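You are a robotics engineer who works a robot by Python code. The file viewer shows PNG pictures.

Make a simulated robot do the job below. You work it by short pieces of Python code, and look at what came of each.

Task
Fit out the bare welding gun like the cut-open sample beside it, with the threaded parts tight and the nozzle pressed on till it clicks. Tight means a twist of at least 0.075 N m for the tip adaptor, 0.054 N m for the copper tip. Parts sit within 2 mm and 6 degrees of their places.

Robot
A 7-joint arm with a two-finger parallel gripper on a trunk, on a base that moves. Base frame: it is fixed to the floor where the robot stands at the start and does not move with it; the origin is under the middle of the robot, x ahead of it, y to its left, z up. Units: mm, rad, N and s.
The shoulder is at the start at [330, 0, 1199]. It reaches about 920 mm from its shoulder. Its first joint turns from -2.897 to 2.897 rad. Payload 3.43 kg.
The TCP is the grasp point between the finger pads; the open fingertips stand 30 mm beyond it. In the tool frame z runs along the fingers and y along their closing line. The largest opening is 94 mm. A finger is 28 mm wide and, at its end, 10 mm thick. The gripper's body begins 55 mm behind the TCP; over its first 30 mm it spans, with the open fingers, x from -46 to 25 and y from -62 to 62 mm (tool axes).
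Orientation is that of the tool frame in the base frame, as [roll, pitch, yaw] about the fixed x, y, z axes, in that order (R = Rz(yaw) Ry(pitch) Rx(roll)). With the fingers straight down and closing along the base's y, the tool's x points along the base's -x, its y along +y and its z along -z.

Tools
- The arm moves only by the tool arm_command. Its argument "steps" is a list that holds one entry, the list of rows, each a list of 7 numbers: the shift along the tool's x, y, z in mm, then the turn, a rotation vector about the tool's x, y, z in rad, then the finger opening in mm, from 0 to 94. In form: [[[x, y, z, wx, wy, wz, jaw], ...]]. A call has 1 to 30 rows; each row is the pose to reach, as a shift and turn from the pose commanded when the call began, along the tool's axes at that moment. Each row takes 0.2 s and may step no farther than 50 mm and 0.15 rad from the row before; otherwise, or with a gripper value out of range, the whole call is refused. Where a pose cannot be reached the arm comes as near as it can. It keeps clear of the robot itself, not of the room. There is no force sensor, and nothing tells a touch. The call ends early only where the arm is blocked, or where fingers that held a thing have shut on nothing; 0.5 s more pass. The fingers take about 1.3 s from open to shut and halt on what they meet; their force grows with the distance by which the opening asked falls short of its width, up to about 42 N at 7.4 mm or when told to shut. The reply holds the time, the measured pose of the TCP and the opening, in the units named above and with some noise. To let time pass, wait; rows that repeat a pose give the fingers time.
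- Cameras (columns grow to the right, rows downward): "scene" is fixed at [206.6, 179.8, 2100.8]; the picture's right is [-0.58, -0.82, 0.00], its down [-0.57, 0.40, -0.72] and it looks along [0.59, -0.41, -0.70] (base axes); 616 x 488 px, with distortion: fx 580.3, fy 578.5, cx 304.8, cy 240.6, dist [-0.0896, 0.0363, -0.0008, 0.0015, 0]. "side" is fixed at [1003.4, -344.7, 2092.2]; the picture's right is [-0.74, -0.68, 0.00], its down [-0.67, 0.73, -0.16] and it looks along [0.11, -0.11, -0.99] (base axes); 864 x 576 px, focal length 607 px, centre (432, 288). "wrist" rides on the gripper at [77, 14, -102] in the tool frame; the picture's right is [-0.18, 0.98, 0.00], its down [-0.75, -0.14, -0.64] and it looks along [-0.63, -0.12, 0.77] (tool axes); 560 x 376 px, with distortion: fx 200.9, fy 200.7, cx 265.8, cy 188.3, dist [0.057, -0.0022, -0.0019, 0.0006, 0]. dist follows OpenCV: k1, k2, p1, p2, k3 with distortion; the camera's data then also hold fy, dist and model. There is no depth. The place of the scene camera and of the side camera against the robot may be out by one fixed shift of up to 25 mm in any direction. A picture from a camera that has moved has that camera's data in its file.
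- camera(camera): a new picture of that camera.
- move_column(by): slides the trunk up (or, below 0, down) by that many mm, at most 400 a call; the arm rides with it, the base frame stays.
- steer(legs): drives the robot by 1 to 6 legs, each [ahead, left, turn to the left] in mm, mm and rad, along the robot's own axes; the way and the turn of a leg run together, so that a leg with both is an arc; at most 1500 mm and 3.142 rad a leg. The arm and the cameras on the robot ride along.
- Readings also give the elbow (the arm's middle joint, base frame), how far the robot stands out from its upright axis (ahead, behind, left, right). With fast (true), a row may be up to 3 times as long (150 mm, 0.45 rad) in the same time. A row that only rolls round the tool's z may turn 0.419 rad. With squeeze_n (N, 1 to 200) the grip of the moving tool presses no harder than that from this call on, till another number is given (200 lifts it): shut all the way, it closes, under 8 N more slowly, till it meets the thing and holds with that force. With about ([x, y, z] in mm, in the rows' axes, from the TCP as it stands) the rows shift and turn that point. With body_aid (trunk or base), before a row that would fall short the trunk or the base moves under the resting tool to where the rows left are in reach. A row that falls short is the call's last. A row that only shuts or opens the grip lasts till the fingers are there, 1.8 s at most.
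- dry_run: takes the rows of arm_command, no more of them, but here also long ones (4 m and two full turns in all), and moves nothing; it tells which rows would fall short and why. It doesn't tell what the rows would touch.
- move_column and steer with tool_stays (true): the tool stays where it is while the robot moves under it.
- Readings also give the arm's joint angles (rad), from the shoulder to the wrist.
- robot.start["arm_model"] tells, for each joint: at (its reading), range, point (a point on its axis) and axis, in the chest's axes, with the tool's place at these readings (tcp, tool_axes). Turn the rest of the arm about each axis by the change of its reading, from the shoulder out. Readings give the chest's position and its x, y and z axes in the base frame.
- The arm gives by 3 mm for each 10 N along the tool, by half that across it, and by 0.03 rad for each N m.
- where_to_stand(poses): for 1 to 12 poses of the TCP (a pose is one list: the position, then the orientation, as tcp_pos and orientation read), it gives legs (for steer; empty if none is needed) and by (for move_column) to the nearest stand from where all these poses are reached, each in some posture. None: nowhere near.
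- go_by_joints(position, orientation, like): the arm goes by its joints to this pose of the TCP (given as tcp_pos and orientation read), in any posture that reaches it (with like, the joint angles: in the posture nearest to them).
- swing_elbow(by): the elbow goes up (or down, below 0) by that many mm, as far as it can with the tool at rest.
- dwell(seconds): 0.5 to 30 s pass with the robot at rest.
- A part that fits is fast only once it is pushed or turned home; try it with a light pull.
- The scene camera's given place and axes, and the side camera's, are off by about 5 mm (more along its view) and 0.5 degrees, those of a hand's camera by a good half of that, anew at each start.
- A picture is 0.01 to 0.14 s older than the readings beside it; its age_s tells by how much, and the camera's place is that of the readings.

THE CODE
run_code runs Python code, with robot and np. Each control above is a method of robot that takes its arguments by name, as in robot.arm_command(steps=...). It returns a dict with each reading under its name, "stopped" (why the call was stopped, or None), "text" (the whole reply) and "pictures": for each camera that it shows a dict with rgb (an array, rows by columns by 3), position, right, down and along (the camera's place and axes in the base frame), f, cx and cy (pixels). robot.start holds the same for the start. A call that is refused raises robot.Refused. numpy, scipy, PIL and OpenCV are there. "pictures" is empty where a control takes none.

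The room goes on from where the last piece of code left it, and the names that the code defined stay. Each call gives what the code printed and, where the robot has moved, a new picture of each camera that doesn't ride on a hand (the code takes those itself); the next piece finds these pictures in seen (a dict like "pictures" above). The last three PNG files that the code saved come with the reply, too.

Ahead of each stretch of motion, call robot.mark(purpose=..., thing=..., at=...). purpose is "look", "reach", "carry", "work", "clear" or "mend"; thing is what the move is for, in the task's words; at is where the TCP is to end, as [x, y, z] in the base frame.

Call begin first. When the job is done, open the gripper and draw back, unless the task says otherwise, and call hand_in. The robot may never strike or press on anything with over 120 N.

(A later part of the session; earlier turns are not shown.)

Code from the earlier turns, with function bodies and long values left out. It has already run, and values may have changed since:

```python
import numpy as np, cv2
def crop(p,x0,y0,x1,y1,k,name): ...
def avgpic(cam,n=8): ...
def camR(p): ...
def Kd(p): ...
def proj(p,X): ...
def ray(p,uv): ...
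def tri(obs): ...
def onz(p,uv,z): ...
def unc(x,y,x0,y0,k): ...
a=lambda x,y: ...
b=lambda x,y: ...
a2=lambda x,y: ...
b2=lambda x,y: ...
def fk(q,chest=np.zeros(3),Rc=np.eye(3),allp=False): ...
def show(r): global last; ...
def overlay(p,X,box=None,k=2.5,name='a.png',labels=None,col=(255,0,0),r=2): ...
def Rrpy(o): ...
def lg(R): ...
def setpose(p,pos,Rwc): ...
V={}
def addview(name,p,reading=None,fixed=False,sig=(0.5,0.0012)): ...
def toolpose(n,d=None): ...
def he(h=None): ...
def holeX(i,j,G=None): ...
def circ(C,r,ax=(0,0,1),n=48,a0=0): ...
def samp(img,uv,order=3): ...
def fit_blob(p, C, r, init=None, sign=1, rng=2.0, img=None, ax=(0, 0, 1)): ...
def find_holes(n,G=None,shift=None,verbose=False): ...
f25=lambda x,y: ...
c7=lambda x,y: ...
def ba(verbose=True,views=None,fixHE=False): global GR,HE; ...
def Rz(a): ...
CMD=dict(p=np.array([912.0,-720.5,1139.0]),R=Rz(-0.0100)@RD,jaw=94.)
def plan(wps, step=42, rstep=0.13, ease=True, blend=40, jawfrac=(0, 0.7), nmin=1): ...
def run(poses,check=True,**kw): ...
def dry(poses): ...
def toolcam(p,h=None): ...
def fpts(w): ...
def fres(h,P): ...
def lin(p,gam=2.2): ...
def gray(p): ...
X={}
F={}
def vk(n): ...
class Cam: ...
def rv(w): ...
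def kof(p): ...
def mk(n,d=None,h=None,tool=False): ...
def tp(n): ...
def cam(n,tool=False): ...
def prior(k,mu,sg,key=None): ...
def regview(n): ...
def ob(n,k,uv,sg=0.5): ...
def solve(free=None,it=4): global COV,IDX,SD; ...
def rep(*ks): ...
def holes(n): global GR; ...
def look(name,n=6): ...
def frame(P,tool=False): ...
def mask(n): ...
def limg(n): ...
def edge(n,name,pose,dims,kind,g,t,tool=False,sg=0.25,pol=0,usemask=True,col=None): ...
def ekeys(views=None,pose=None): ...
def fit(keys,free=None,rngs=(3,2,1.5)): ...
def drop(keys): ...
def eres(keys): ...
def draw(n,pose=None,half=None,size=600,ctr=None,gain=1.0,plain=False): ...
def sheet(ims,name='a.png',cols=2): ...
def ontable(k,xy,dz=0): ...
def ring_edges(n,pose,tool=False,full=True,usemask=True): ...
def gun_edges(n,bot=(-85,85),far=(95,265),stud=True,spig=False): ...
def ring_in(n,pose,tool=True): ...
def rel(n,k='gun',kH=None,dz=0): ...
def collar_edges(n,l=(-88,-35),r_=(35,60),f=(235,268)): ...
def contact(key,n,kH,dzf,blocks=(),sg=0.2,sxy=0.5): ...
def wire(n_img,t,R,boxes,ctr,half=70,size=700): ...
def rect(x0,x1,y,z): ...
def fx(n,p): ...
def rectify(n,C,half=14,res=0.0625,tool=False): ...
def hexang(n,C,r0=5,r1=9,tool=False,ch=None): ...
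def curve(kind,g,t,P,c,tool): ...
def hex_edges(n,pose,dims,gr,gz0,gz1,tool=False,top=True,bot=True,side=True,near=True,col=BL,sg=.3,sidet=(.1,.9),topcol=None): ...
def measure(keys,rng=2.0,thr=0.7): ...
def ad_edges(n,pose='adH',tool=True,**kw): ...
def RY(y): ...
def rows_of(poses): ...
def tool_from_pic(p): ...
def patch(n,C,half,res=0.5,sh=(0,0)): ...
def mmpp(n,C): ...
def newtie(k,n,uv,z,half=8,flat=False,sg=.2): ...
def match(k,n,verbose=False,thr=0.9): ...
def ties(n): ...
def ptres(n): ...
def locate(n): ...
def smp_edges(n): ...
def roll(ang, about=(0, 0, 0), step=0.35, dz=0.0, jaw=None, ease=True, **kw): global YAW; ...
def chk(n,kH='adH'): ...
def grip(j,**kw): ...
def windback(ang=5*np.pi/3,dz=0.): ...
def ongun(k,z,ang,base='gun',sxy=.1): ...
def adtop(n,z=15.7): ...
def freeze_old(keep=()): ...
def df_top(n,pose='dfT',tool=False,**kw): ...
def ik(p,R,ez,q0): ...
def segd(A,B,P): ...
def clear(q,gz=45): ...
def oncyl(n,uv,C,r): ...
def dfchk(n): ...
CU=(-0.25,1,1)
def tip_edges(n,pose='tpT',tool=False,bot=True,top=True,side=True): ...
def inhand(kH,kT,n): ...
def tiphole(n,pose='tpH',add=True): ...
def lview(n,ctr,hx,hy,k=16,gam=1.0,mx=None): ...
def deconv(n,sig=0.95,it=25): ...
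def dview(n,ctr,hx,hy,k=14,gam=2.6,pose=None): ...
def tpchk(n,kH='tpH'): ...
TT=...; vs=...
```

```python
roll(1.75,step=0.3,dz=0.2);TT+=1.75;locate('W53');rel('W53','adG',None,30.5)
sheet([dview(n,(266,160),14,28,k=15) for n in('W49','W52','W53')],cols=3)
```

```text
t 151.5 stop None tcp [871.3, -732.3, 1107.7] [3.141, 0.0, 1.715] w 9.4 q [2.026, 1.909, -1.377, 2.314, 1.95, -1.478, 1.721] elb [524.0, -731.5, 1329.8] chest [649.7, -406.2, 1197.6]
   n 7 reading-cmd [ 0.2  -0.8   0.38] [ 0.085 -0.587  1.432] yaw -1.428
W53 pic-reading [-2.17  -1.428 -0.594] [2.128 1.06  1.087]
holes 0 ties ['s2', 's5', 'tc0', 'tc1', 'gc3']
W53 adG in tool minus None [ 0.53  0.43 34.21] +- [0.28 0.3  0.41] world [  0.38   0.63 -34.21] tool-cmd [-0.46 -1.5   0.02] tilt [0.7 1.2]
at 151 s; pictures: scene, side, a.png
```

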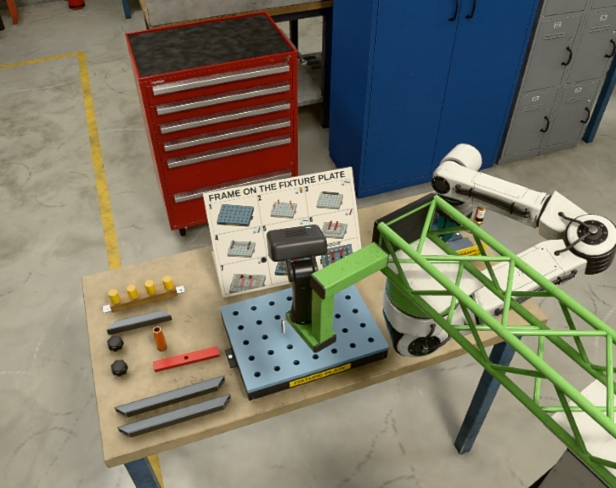

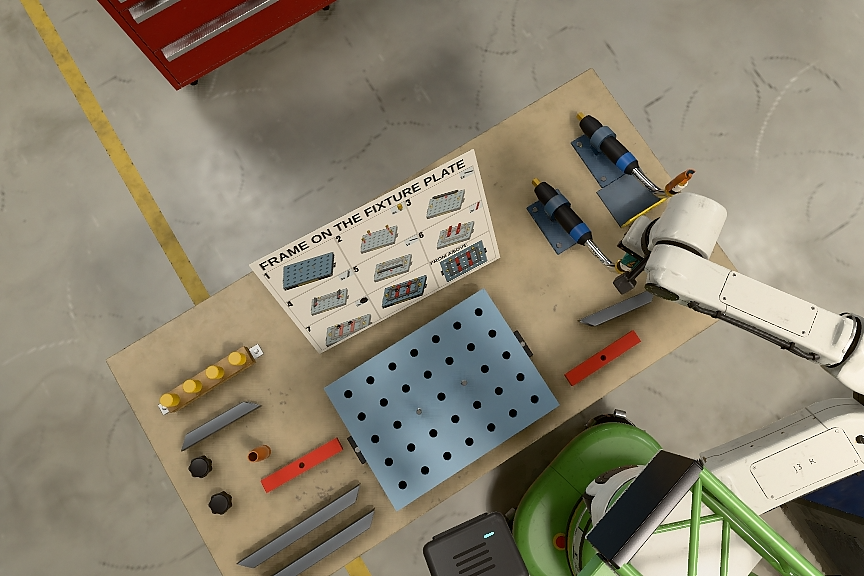

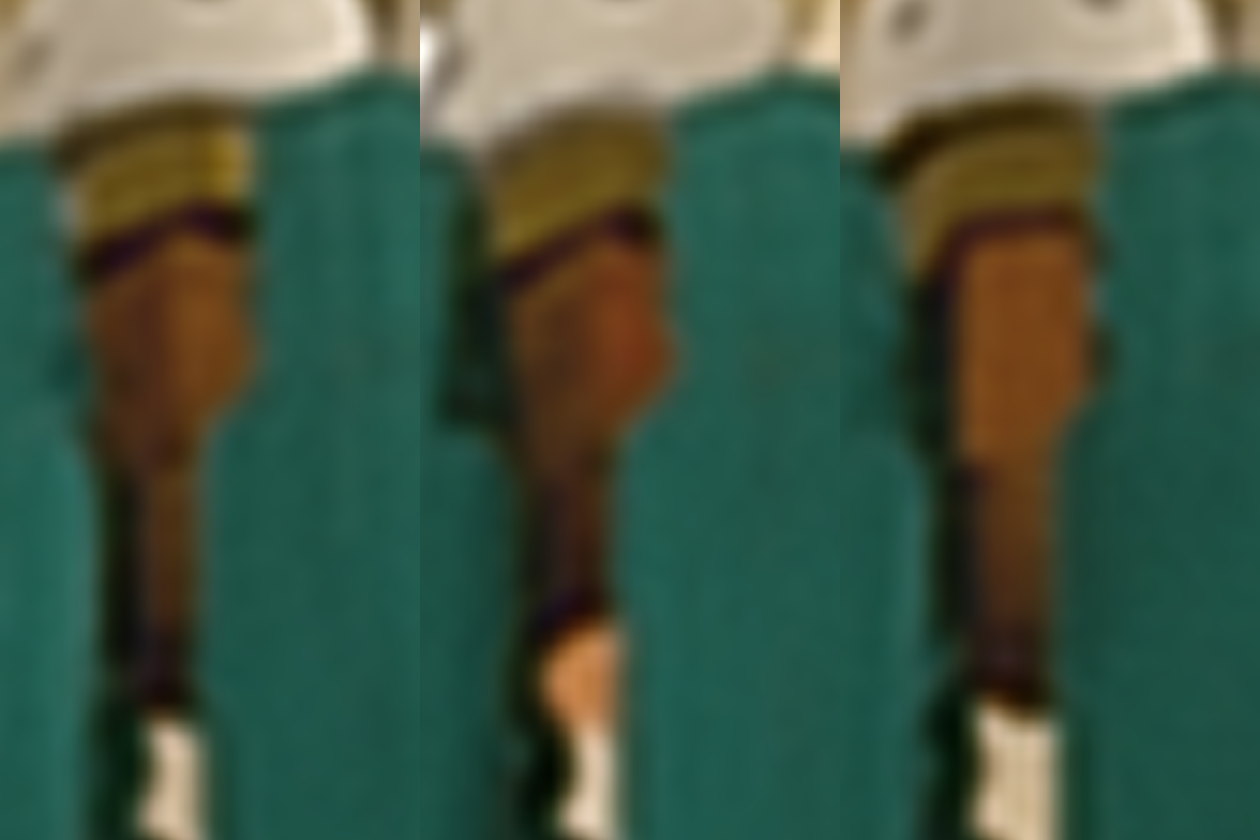

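```python
ontable('nzT',X['nozzle top'][:2]);X['nzD']=np.array([13.,45,10,77.,8]);prior('nzD',X['nzD'],[1,6,1,2,1])
def nz_edges(n,pose='nzT',tool=False,top=True,bot=True,side='LR',col=CU):
    if bot: edge(n,'bot',pose,'nzD','arc',lambda D:(D[0],0),(-85,85),col=col,tool=tool,sg=.35)
    if top: edge(n,'top',pose,'nzD','arc',lambda D:(D[4],D[3]),(0,352),col=(1,.5,0),tool=tool,sg=.4)
    for s_ in side:
        edge(n,s_+'1',pose,'nzD',s_,lambda D:(D[0],0,D[0],D[1]),(.1,.9),col=col,tool=tool,sg=.35);edge(n,s_+'2',pose,'nzD',s_,lambda D:(D[0],D[1],D[2],D[3]),(.1,.9),col=col,tool=tool,sg=.35)
vs=['S0','C0','W2','W3','W4','W5']
for n in vs: nz_edges(n,top=n in('S0','C0','W2'))
fit(ekeys(pose='nzT'),free=['nzT','nzD']);rep('nzT','nzD');sheet([draw(n,'nzT',size=450) for n in vs],cols=3)
sheet([draw(n,'nzT',size=650,plain=True) for n in('W3','W4')],'b.png')
```

```text
nzT [1136.84  -21.74  858.57    0.44   -0.21] +- [0.12 0.13 0.13 0.93 0.96]
nzD [13.44 47.83  9.37 77.5   8.08] +- [0.06 0.89 0.13 0.28 0.15]
at 151 s; pictures: a.png, b.png
```

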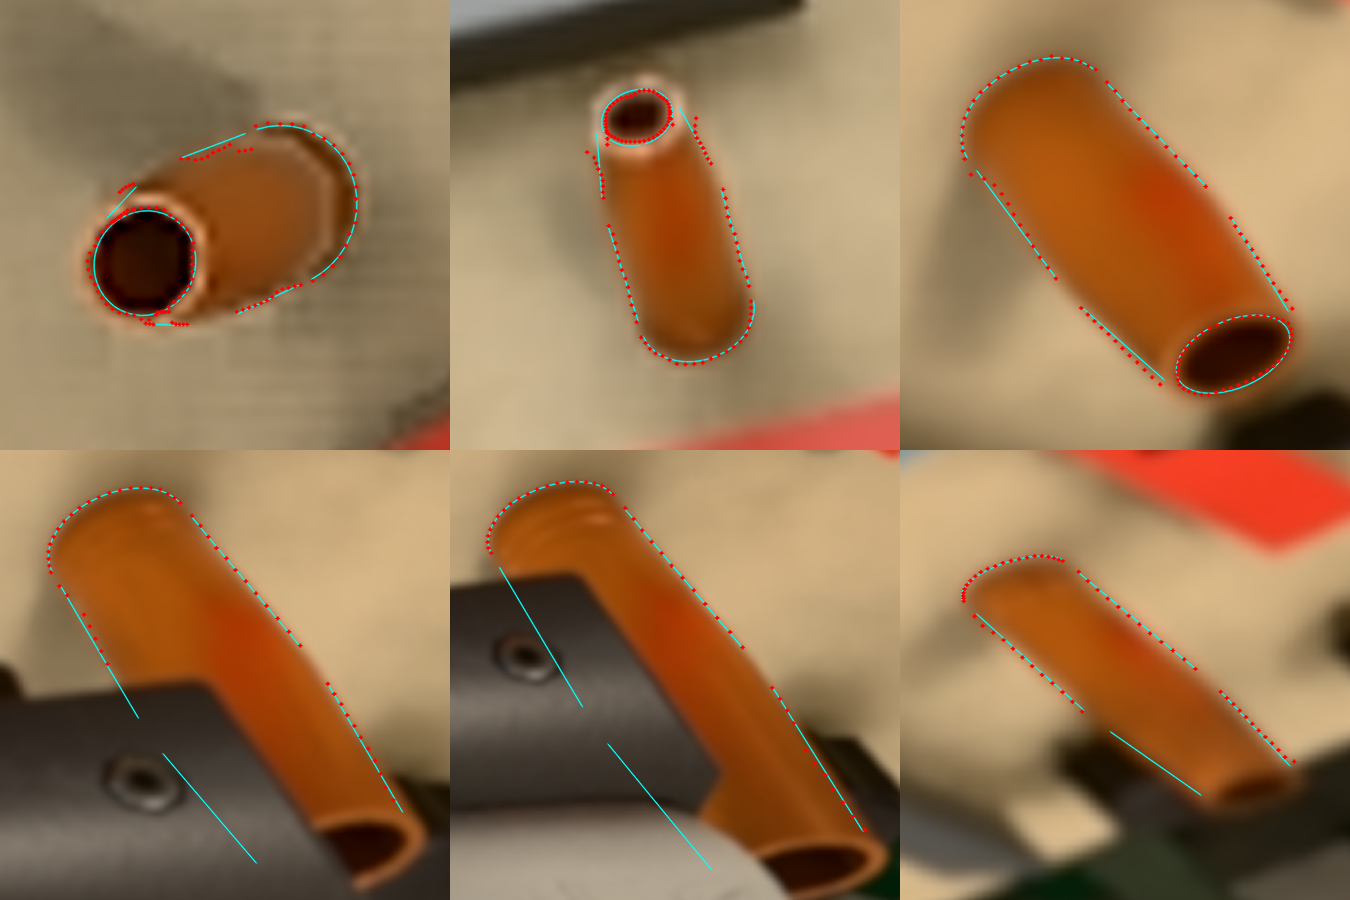

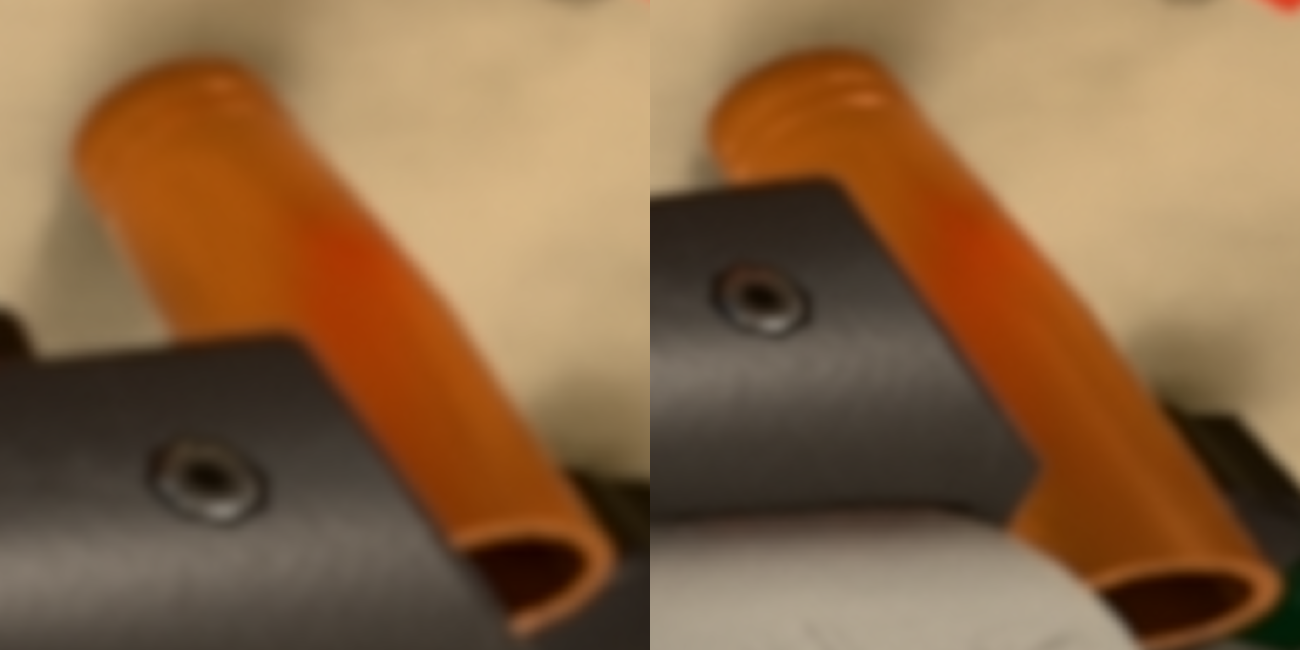

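```python
robot.mark(purpose='clear',thing='copper tip',at=[871,-732,1107])
grip(21,squeeze_n=40)
N0=np.array([1136.8,-21.0])
pl=plan([([871.1,-731.5,1162],None),([1030,-330,1130],RY(-0.35)),([1134,-32,1020],RY(0.33)),(np.r_[N0,975],None),(np.r_[N0,905],None,48)],step=44,rstep=.14,blend=35);d=dry(pl);print(np.array([p[0] for p in pl]).round(0).tolist())
if 'every row' in d['text']:
    robot.mark(purpose='reach',thing='nozzle',at=[1137,-22,905])
    run(pl);YAW=0.33;look('W54');print(holes('W54'))
    f=fit_blob(cam('W54'),X['bar hole'],5.6,None,img=limg('W54')[...,0],rng=3);print(f)
    if f: ob('W54','bar hole',f[0],.15)
    nz_edges('W54',top=False);fit(ekeys(['W54']),free=[vk('W54')]);eres(ekeys(['W54']));rel('W54','nzT')
    overlay(cam('W54'),[X['bar hole']]);sheet([draw('W54',half=55,ctr=(266,175)),draw('W54',half=55,ctr=(266,175),plain=True)],'b.png')
```

```text
t 152.2 stop None tcp [870.9, -734.1, 1107.9] [3.141, 0.0, 1.713] w 20.6 q [2.025, 1.911, -1.379, 2.314, 1.95, -1.477, 1.723] elb [524.0, -731.5, 1329.8] chest [649.7, -406.2, 1197.6]
   n 1 reading-cmd [-0.2  -2.6   0.58] [ 0.084 -0.587 -0.568] trunk [-394.0, 216.0]
dry: every row is in reach
[[871.0, -732.0, 1122.0], [872.0, -730.0, 1148.0], [882.0, -703.0, 1160.0], [898.0, -664.0, 1157.0], [914.0, -624.0, 1153.0], [929.0, -584.0, 1150.0], [945.0, -545.0, 1147.0], [961.0, -505.0, 1144.0], [976.0, -466.0, 1141.0], [992.0, -426.0, 1138.0], [1008.0, -387.0, 1135.0], [1023.0, -347.0, 1131.0], [1037.0, -309.0, 1122.0], [1051.0, -270.0, 1108.0], [1064.0, -232.0, 1094.0], [1077.0, -194.0, 1080.0], [1091.0, -156.0, 1066.0], [1104.0, -118.0, 1052.0], [1117.0, -80.0, 1038.0], [1130.0, -43.0, 1023.0], [1136.0, -25.0, 990.0], [1137.0, -21.0, 948.0], [1137.0, -21.0, 919.0], [1137.0, -21.0, 905.0]]
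t 157.5 stop None tcp [1138.1, -22.3, 905.0] [3.139, -0.003, -2.807] w 47.6 q [-0.094, 1.518, -1.749, 1.412, 1.55, -1.386, 1.169] elb [1015.3, -337.3, 1173.3] chest [649.8, -406.8, 1195.8]
   n 24 reading-cmd [ 1.3 -1.3  0. ] [1.472 3.682 4.589] trunk [-394.0, 216.0]
W54 pic-reading [ 1.025  0.216 -0.657] [-1.286  1.924 -1.848]
0
None
   ('W54', 'nzT', 'bot') 21 mean -0.09 sd 0.15
   ('W54', 'nzT', 'L1') 12 mean 0.05 sd 0.22
   ('W54', 'nzT', 'L2') 10 mean -0.24 sd 0.22
   ('W54', 'nzT', 'R1') 12 mean 0.09 sd 0.12
   ('W54', 'nzT', 'R2') 12 mean -0.50 sd 0.43
W54 nzT in tool minus None [ 1.89  0.81 45.3 ] +- [0.16 0.07 0.33] world [ -2.26   0.21 -45.29] tool-cmd [ 2.3  -0.95 -1.14] tilt [-4.5  1.4]
at 157 s; pictures: scene, side, a.png, b.png
```

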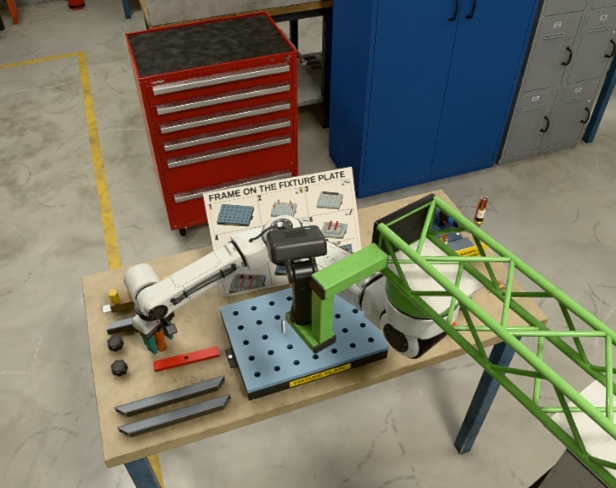

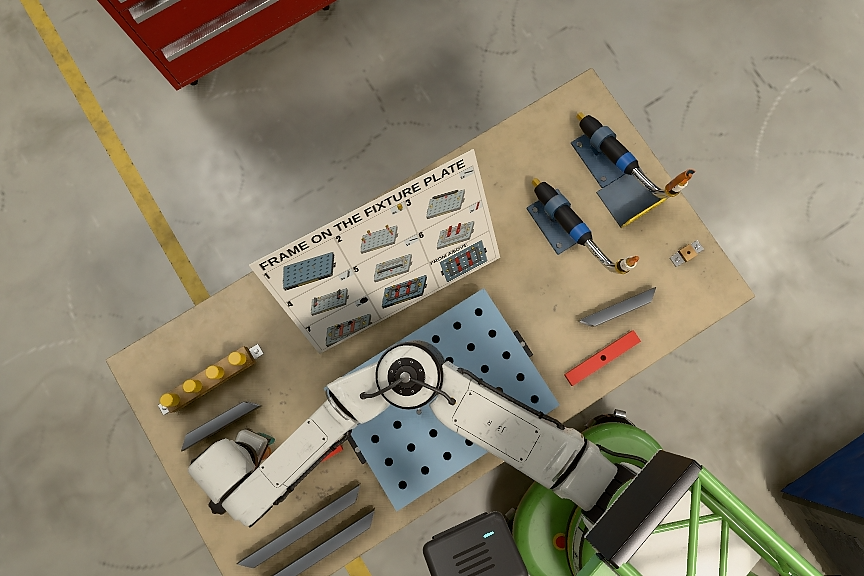

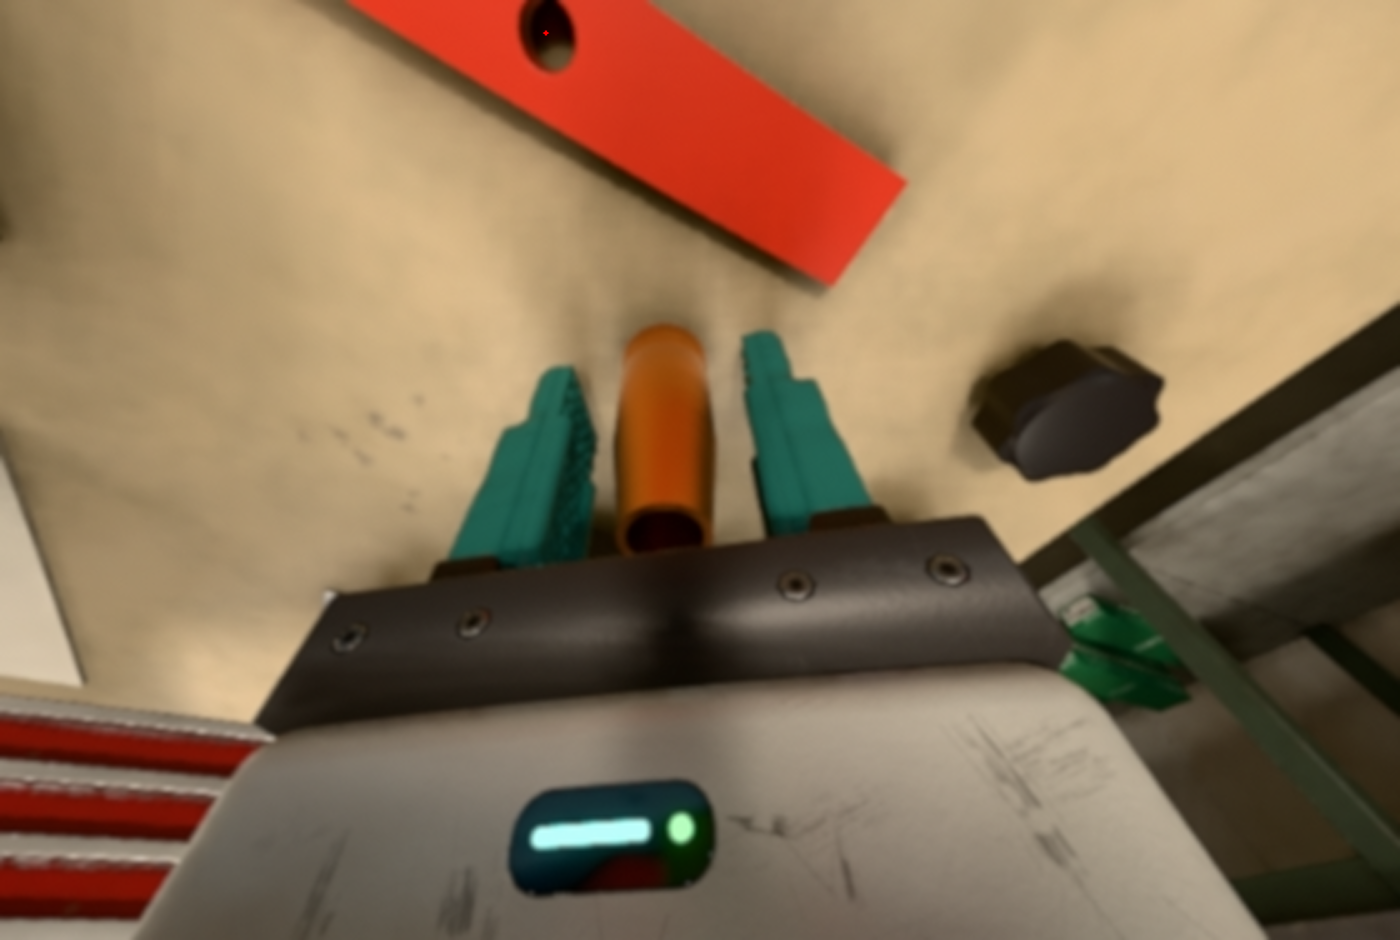

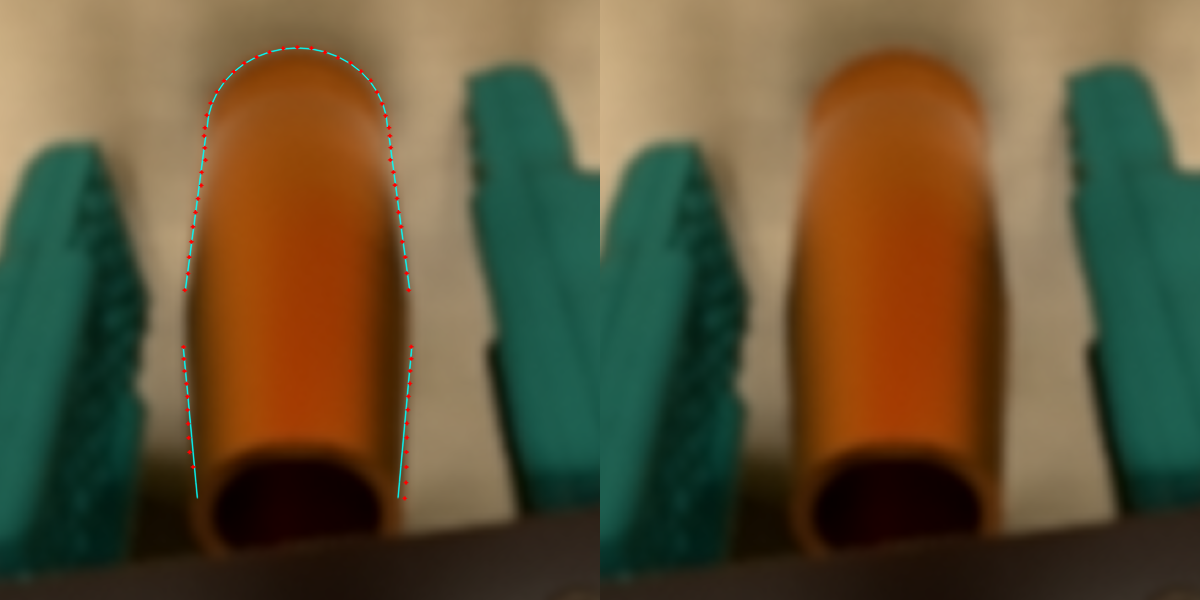

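```python
grip(0,squeeze_n=40);look('W55')
def nz_top(n,pose,tool):
    edge(n,'topin',pose,'nzD','arc',lambda D:(D[4],D[3]),(-110,110),col=(1,.5,0),tool=tool,sg=.3);edge(n,'topout',pose,'nzD','arc',lambda D:(D[2],D[3]),(-50,50),tool=tool,sg=.3)
nz_top('W54','nzT',False)
tz=X['tz'][0]
newtie('r1','W54',f25(908,183),tz+12,6,sg=.25);newtie('r2','W54',f25(833,287),tz+12,6,sg=.25);newtie('s6','W54',f25(380,428),tz,14,True);newtie('s7','W54',f25(411,502),tz,7,True)
for n in('W2','W3','W4','S0','W55'): print(n,[k for k in('r1','r2','s6','s7') if match(k,n)])
t4,R4=tp('W54');X['nzH']=np.r_[R4.T@(X['nzT'][:3]-t4),0,0];X['nzH'][1]=.3;inhand('nzH','nzT','W55');nz_edges('W55','nzH',True,top=False,side='');nz_top('W55','nzH',True)
fit(ekeys(['W54','W55']),rngs=(2.5,1.5));rep('HE','nzT','nzD','nzH','v:W54','v:W55','gun','adG');eres(ekeys(['W54','W55']));rel('W54','nzT');rel('W55','nzT','nzH')
sheet([draw('W54',half=55,ctr=(266,175)),draw('W55',half=55,ctr=(266,175))],'b.png')
```

```text
t 158.4 stop None tcp [1138.1, -22.8, 905.1] [3.139, -0.001, -2.809] w 26.9 q [-0.094, 1.529, -1.763, 1.414, 1.562, -1.372, 1.169] elb [1017.1, -337.9, 1174.5] chest [650.8, -407.4, 1197.7]
   n 1 reading-cmd [ 1.3 -1.8  0.1] [2.126 1.789 2.591] trunk [-394.0, 216.0]
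W55 pic-reading [ 1.028  0.29  -0.647] [-1.076  3.805 -0.022]
W2 []
W3 ['s6']
W4 []
S0 ['s6', 's7']
W55 ['r1', 'r2', 's6', 's7']
HE [ 1.62  1.64 -1.56 -1.42 -0.48 -0.04] +- [0.1  0.08 0.48 0.22 0.25 0.41]
nzT [1136.71  -21.73  858.63    0.87   -0.31] +- [0.28 0.24 0.5  0.92 0.85]
nzD [13.49 47.25  9.91 77.22  8.33] +- [0.05 0.71 0.08 0.22 0.06]
nzH [ 1.81  0.41 45.84  2.52  0.46] +- [0.23 0.14 0.62 3.39 1.99]
v:W54 [ 0.22  0.14 -0.28  0.51  0.28  0.02] +- [0.26 0.23 0.27 0.96 1.12 1.02]
v:W55 [ 0.19  0.24 -0.26  0.15  0.01  0.02] +- [0.27 0.26 0.29 1.16 1.16 1.02]
gun [ 871.05 -732.49 1028.39   -0.34    0.19] +- [0.1  0.1  0.52 2.74 2.56]
adG [ 871.05 -732.29 1042.67    0.01    0.09   33.54] +- [0.26 0.16 0.71 1.   1.   4.13]
   ('W54', 'nzT', 'bot') 21 mean -0.04 sd 0.16
   ('W54', 'nzT', 'L1') 12 mean 0.07 sd 0.22
   ('W54', 'nzT', 'L2') 10 mean -0.05 sd 0.09
   ('W54', 'nzT', 'R1') 12 mean 0.09 sd 0.12
   ('W54', 'nzT', 'R2') 12 mean -0.20 sd 0.19
   ('W54', 'nzT', 'topin') 13 mean -0.02 sd 0.11
   ('W54', 'nzT', 'topout') 11 mean -0.08 sd 0.18
   ('W55', 'nzH', 'bot') 18 mean -0.04 sd 0.19
   ('W55', 'nzH', 'topin') 16 mean -0.06 sd 0.16
   ('W55', 'nzH', 'topout') 10 mean -0.02 sd 0.14
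W54 nzT in tool minus None [ 1.7   0.87 45.77] +- [0.21 0.1  0.56] world [ -2.11   0.33 -45.76] tool-cmd [ 2.03 -1.05 -0.61] tilt [-4.9  1.3]
W55 nzT in tool minus nzH [-0.19  0.79  0.06] +- [0.22 0.2  0.28] world [-0.08  0.81 -0.06] tool-cmd [ 2.01 -1.41 -0.48] tilt [-3.7  1.7]
at 158 s; pictures: scene, side, b.png
```

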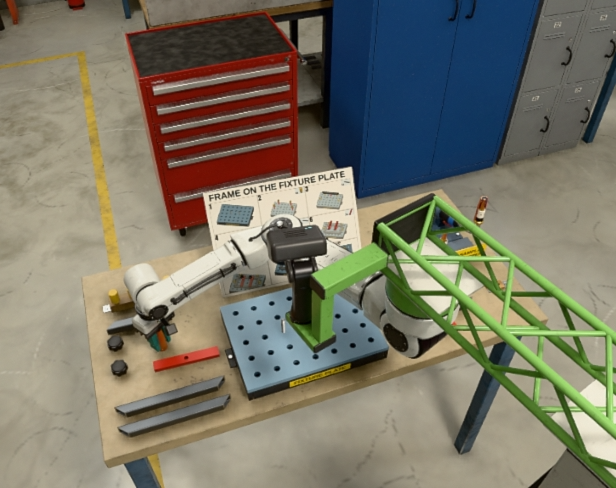

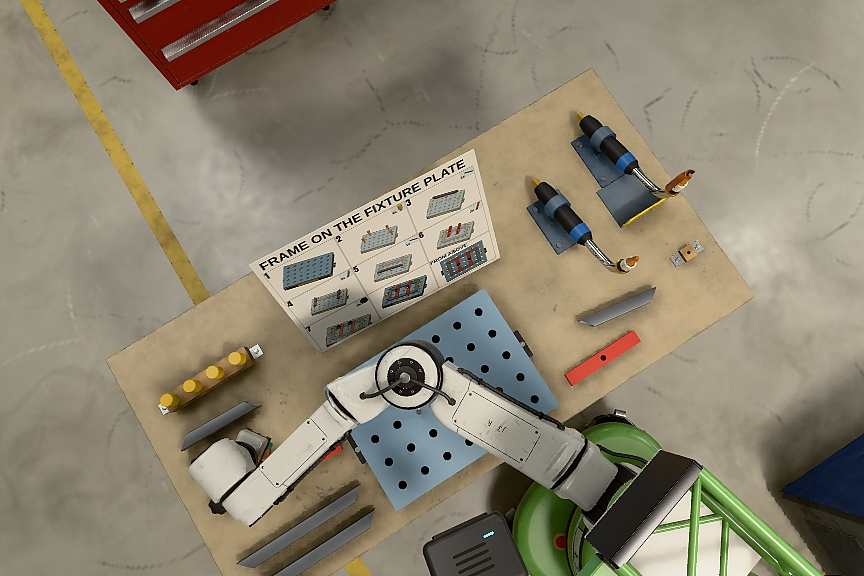

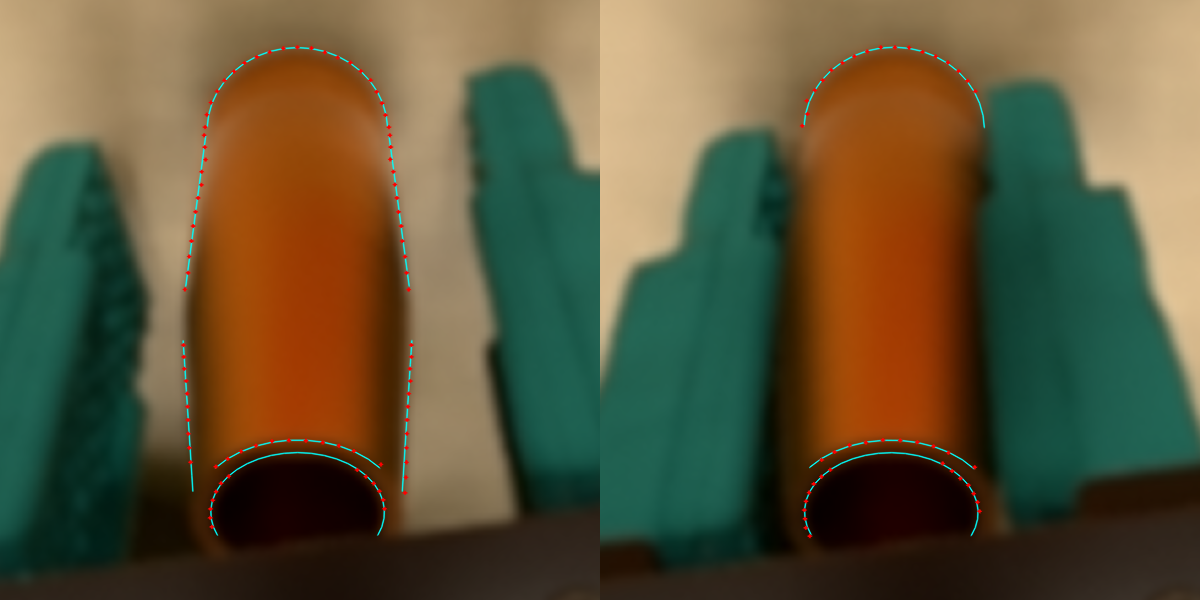

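```python
robot.mark(purpose='carry',thing='nozzle',at=[873,-732,1080])
G2=np.array([872.8,-730.9])
pl=plan([(CMD['p']+[0,0,85],None),([1025,-340,1125],None),([885,-700,1182],None),(np.r_[G2,1174],None)],step=44,blend=50);d=dry(pl);print(np.array([p[0] for p in pl]).round(0).tolist())
if 'every row' in d['text']:
    run(pl);locate('W56');nz_edges('W56','nzH',True,top=False,side='');nz_top('W56','nzH',True);measure(ekeys(['W56']));eres(ekeys(['W56']));rel('W56','gun','nzH',38)
    ongun('dfG',14.2,0,sxy=.6);edge('W56','bot','dfG','dfD','arc',lambda D:(D[0],0),(-70,70),pol=-1,sg=.35)
    ongun('tpG',44.3,0);tip_edges('W56','tpG')
    sheet([draw('W56',half=32,ctr=(266,112),size=700),draw('W56',half=32,ctr=(266,112),plain=True,size=700)],'b.png');crop(V['W56']['pic'],0,0,560,376,2.5,'a.png')
```

```text
dry: every row is in reach
[[1137.0, -21.0, 920.0], [1137.0, -21.0, 949.0], [1133.0, -31.0, 985.0], [1123.0, -61.0, 1007.0], [1109.0, -100.0, 1023.0], [1096.0, -138.0, 1039.0], [1082.0, -176.0, 1056.0], [1069.0, -214.0, 1072.0], [1056.0, -253.0, 1088.0], [1042.0, -291.0, 1104.0], [1028.0, -330.0, 1119.0], [1014.0, -369.0, 1129.0], [998.0, -409.0, 1136.0], [982.0, -450.0, 1142.0], [967.0, -490.0, 1149.0], [951.0, -530.0, 1155.0], [935.0, -570.0, 1161.0], [920.0, -611.0, 1168.0], [904.0, -651.0, 1174.0], [888.0, -691.0, 1180.0], [878.0, -718.0, 1177.0], [873.0, -731.0, 1174.0]]
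t 163.3 stop None tcp [872.7, -732.9, 1174.7] [3.139, -0.001, -2.807] w 26.9 q [1.986, 1.85, -1.155, 2.22, 2.051, -1.716, -0.016] elb [538.2, -742.4, 1314.8] chest [650.7, -406.3, 1197.8]
   n 22 reading-cmd [-0.1 -2.   0.7] [2.125 1.791 4.591] trunk [-394.0, 216.0]
W56 pic-reading [ 1.111 -0.46  -1.954] [-2.375  3.716  0.311]
holes 29 ties ['s1', 's3', 's4', 's5', 'tab bolt', 'gc1', 'gc3']
   ('W56', 'nzH', 'bot') 14 mean -0.39 sd 0.86
   ('W56', 'nzH', 'topin') 18 mean 0.29 sd 0.29
   ('W56', 'nzH', 'topout') 11 mean 0.12 sd 0.32
W56 gun in tool minus nzH [-0.22  0.28 61.34] +- [0.15 0.13 0.21] world [ -0.08   0.43 -61.34] tool-cmd [ 0.32 -1.88 -0.43] tilt [-3.1  1.5]
at 163 s; pictures: scene, side, b.png, a.png
```

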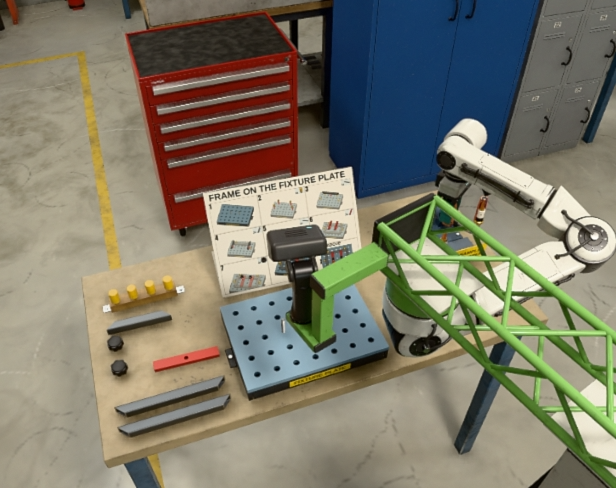

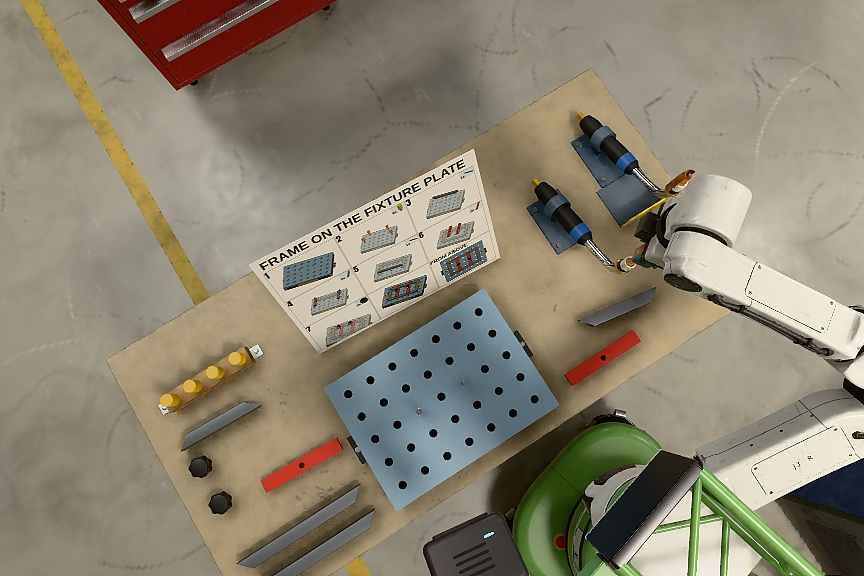

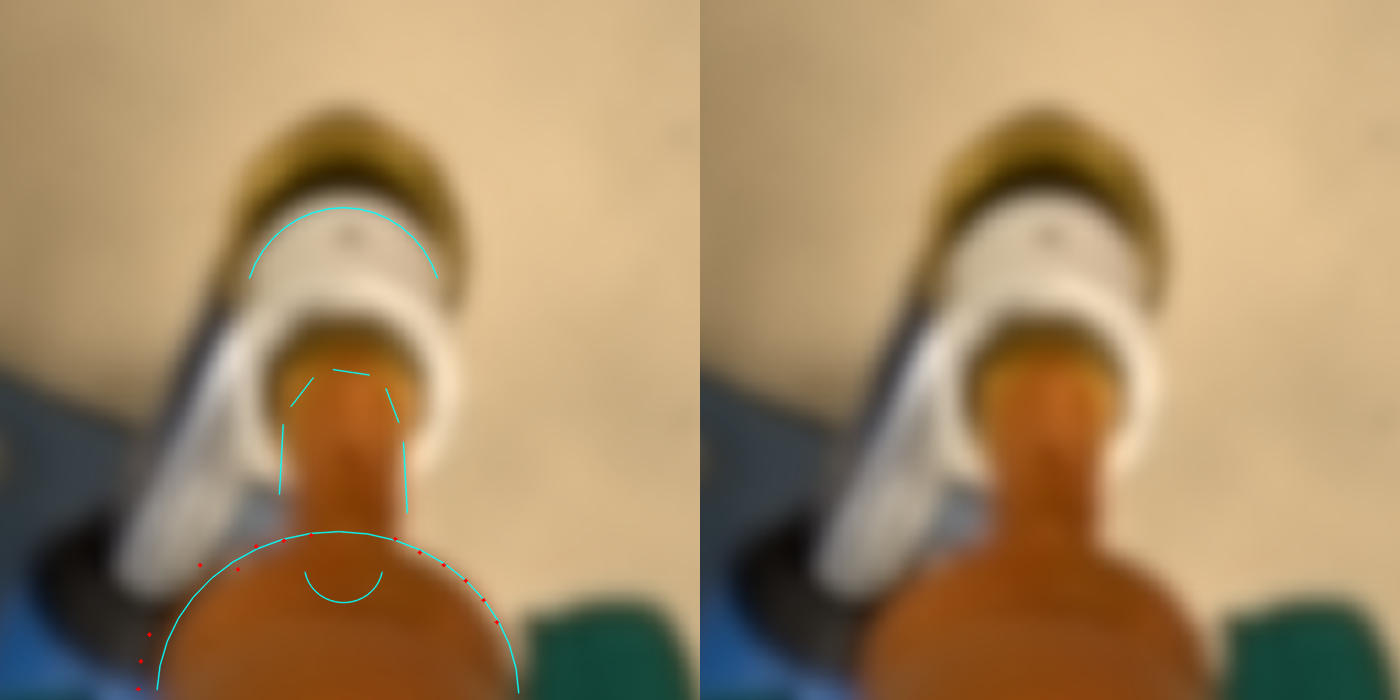

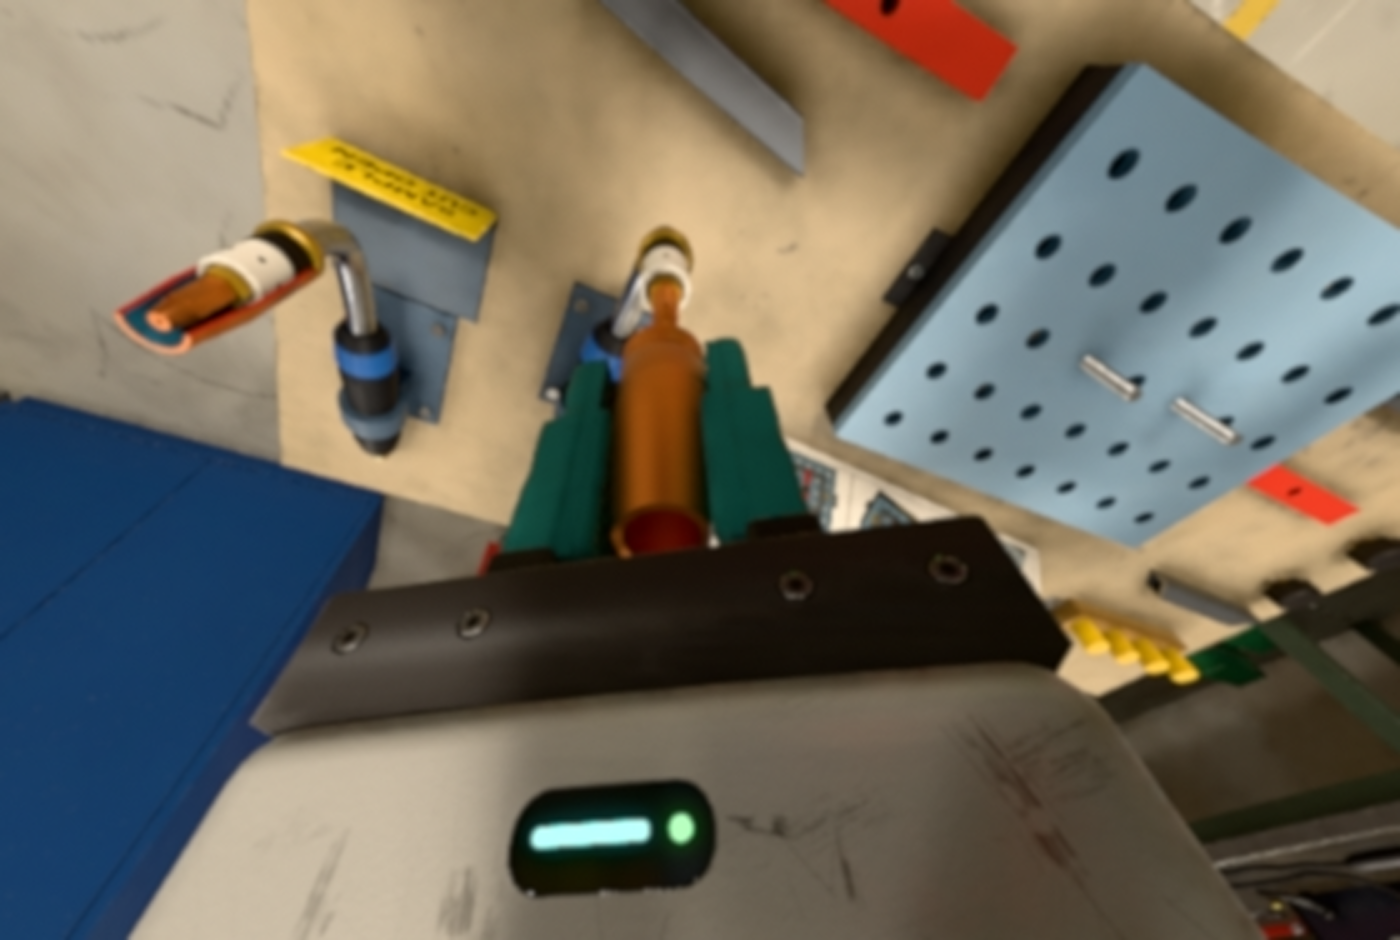

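```python
drop(ekeys(['W56']));F.pop(('on','dfG'));F.pop(('on','tpG'))
def nzchk(n):
    locate(n);nz_edges(n,'nzH',True,top=False,side='',col=None);nz_top(n,'nzH',True);measure(ekeys([n]),3);eres(ekeys([n]));o=rel(n,'gun','nzH',0)
    sheet([draw(n,half=60,ctr=(266,165),size=700),draw(n,half=30,ctr=(266,132),plain=True,size=700)]);drop(ekeys([n]));return o
run(plan([(np.r_[G2,1116.5],None)],step=22));o=nzchk('W57')
```

```text
t 164.7 stop None tcp [872.3, -733.0, 1117.2] [3.139, -0.001, -2.809] w 26.9 q [1.988, 1.765, -1.271, 2.3, 1.918, -1.66, 0.012] elb [536.6, -753.1, 1283.8] chest [650.7, -406.3, 1197.9]
   n 5 reading-cmd [-0.5 -2.1  0.7] [2.126 1.789 2.591] trunk [-394.0, 216.0]
W57 pic-reading [ 2.207 -0.853 -0.729] [ 0.541 -0.032  1.148]
holes 24 ties ['s1', 's3', 's4', 's5', 'gc1', 'gc3']
   ('W57', 'nzH', 'bot') 18 mean -0.05 sd 0.66
   ('W57', 'nzH', 'topin') 24 mean -0.32 sd 1.01
   ('W57', 'nzH', 'topout') 12 mean 0.03 sd 1.12
W57 gun in tool minus nzH [ 0.36  0.82 42.42] +- [0.13 0.13 0.18] world [ -0.69   0.72 -42.42] tool-cmd [ 0.89 -2.16  0.15] tilt [-2.1  1.3]
at 165 s; pictures: scene, side, a.png
```

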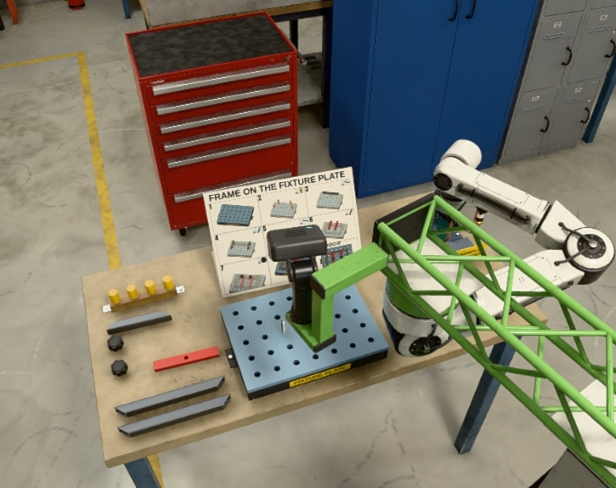

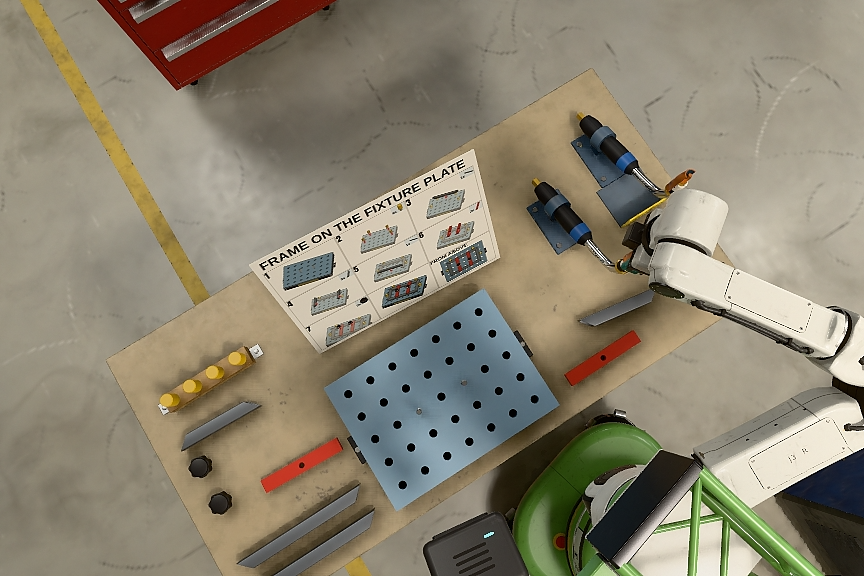

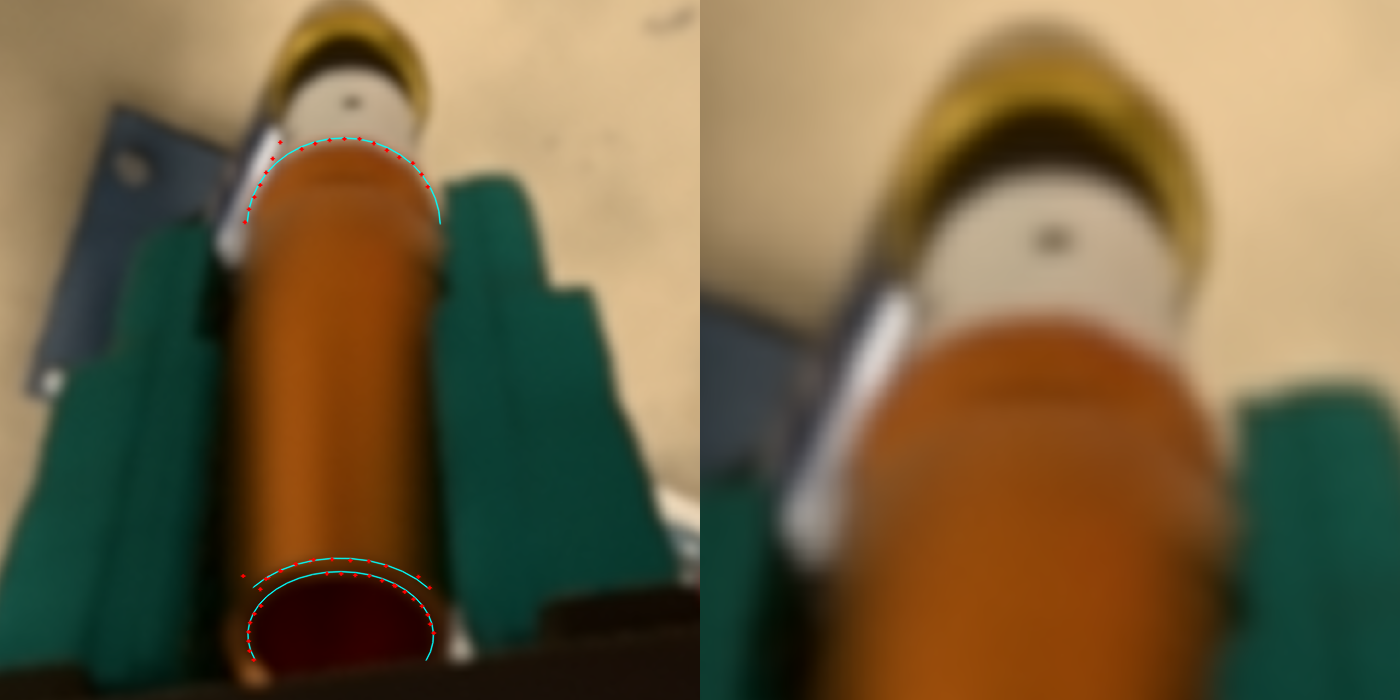

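```python
p0=CMD['p'].copy()+[-0.6,0.5,0];R0=CMD['R']
run([(p0+[0,0,-2],R0,0.),(p0+[0,0,-5],R0,0.),(p0+[0,0,-8.5],R0,0.)]);o=nzchk('W58')
if -o[2]<35.2:
    run(plan([(CMD['p']+[o[0]*.4,o[1]*.4,-23.5],None)],step=9));o=nzchk('W59')
```

```text
t 165.5 stop None tcp [872.4, -732.5, 1107.5] [3.139, -0.001, -2.807] w 26.9 q [1.991, 1.751, -1.29, 2.313, 1.897, -1.653, 0.016] elb [530.2, -749.3, 1275.4] chest [650.7, -406.3, 1197.9]
   n 3 reading-cmd [ 0.2 -2.1 -0.5] [2.125 1.791 4.591] trunk [-394.0, 216.0]
W58 pic-reading [ 0.497 -0.453 -0.412] [-1.838  1.969 -0.303]
holes 24 ties ['s1', 's3', 's4', 's5', 'gc1', 'gc3']
   ('W58', 'nzH', 'bot') 18 mean -0.14 sd 0.75
   ('W58', 'nzH', 'topin') 24 mean -0.41 sd 0.99
   ('W58', 'nzH', 'topout') 12 mean 0.05 sd 0.98
W58 gun in tool minus nzH [-0.52 -0.09 33.34] +- [0.13 0.13 0.18] world [  0.41   0.16 -33.34] tool-cmd [ 0.45 -2.15 -0.43] tilt [-3.4  2.3]
t 166.8 stop None tcp [873.3, -732.6, 1085.9] [3.141, -0.003, -2.809] w 26.9 q [1.988, 1.717, -1.339, 2.335, 1.84, -1.637, 0.03] elb [533.8, -752.9, 1260.3] chest [650.5, -406.4, 1197.9]
   n 5 reading-cmd [ 0.936 -2.264  1.4  ] [-0.415  3.03   2.592] trunk [-394.0, 216.0]
W59 pic-reading [-0.356 -1.031 -0.202] [0.157 3.096 2.693]
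holes 21 ties ['s1', 's3', 's4', 'gc1', 'gc3']
   ('W59', 'nzH', 'bot') 18 mean -0.41 sd 0.96
   ('W59', 'nzH', 'topin') 24 mean -0.64 sd 1.18
   ('W59', 'nzH', 'topout') 12 mean 0.03 sd 1.06
W59 gun in tool minus nzH [-0.09 -0.01 12.01] +- [0.13 0.14 0.17] world [  0.03   0.02 -12.01] tool-cmd [ 0.74 -1.98  1.73] tilt [-5.  0.]
at 167 s; pictures: scene, side, a.png
```

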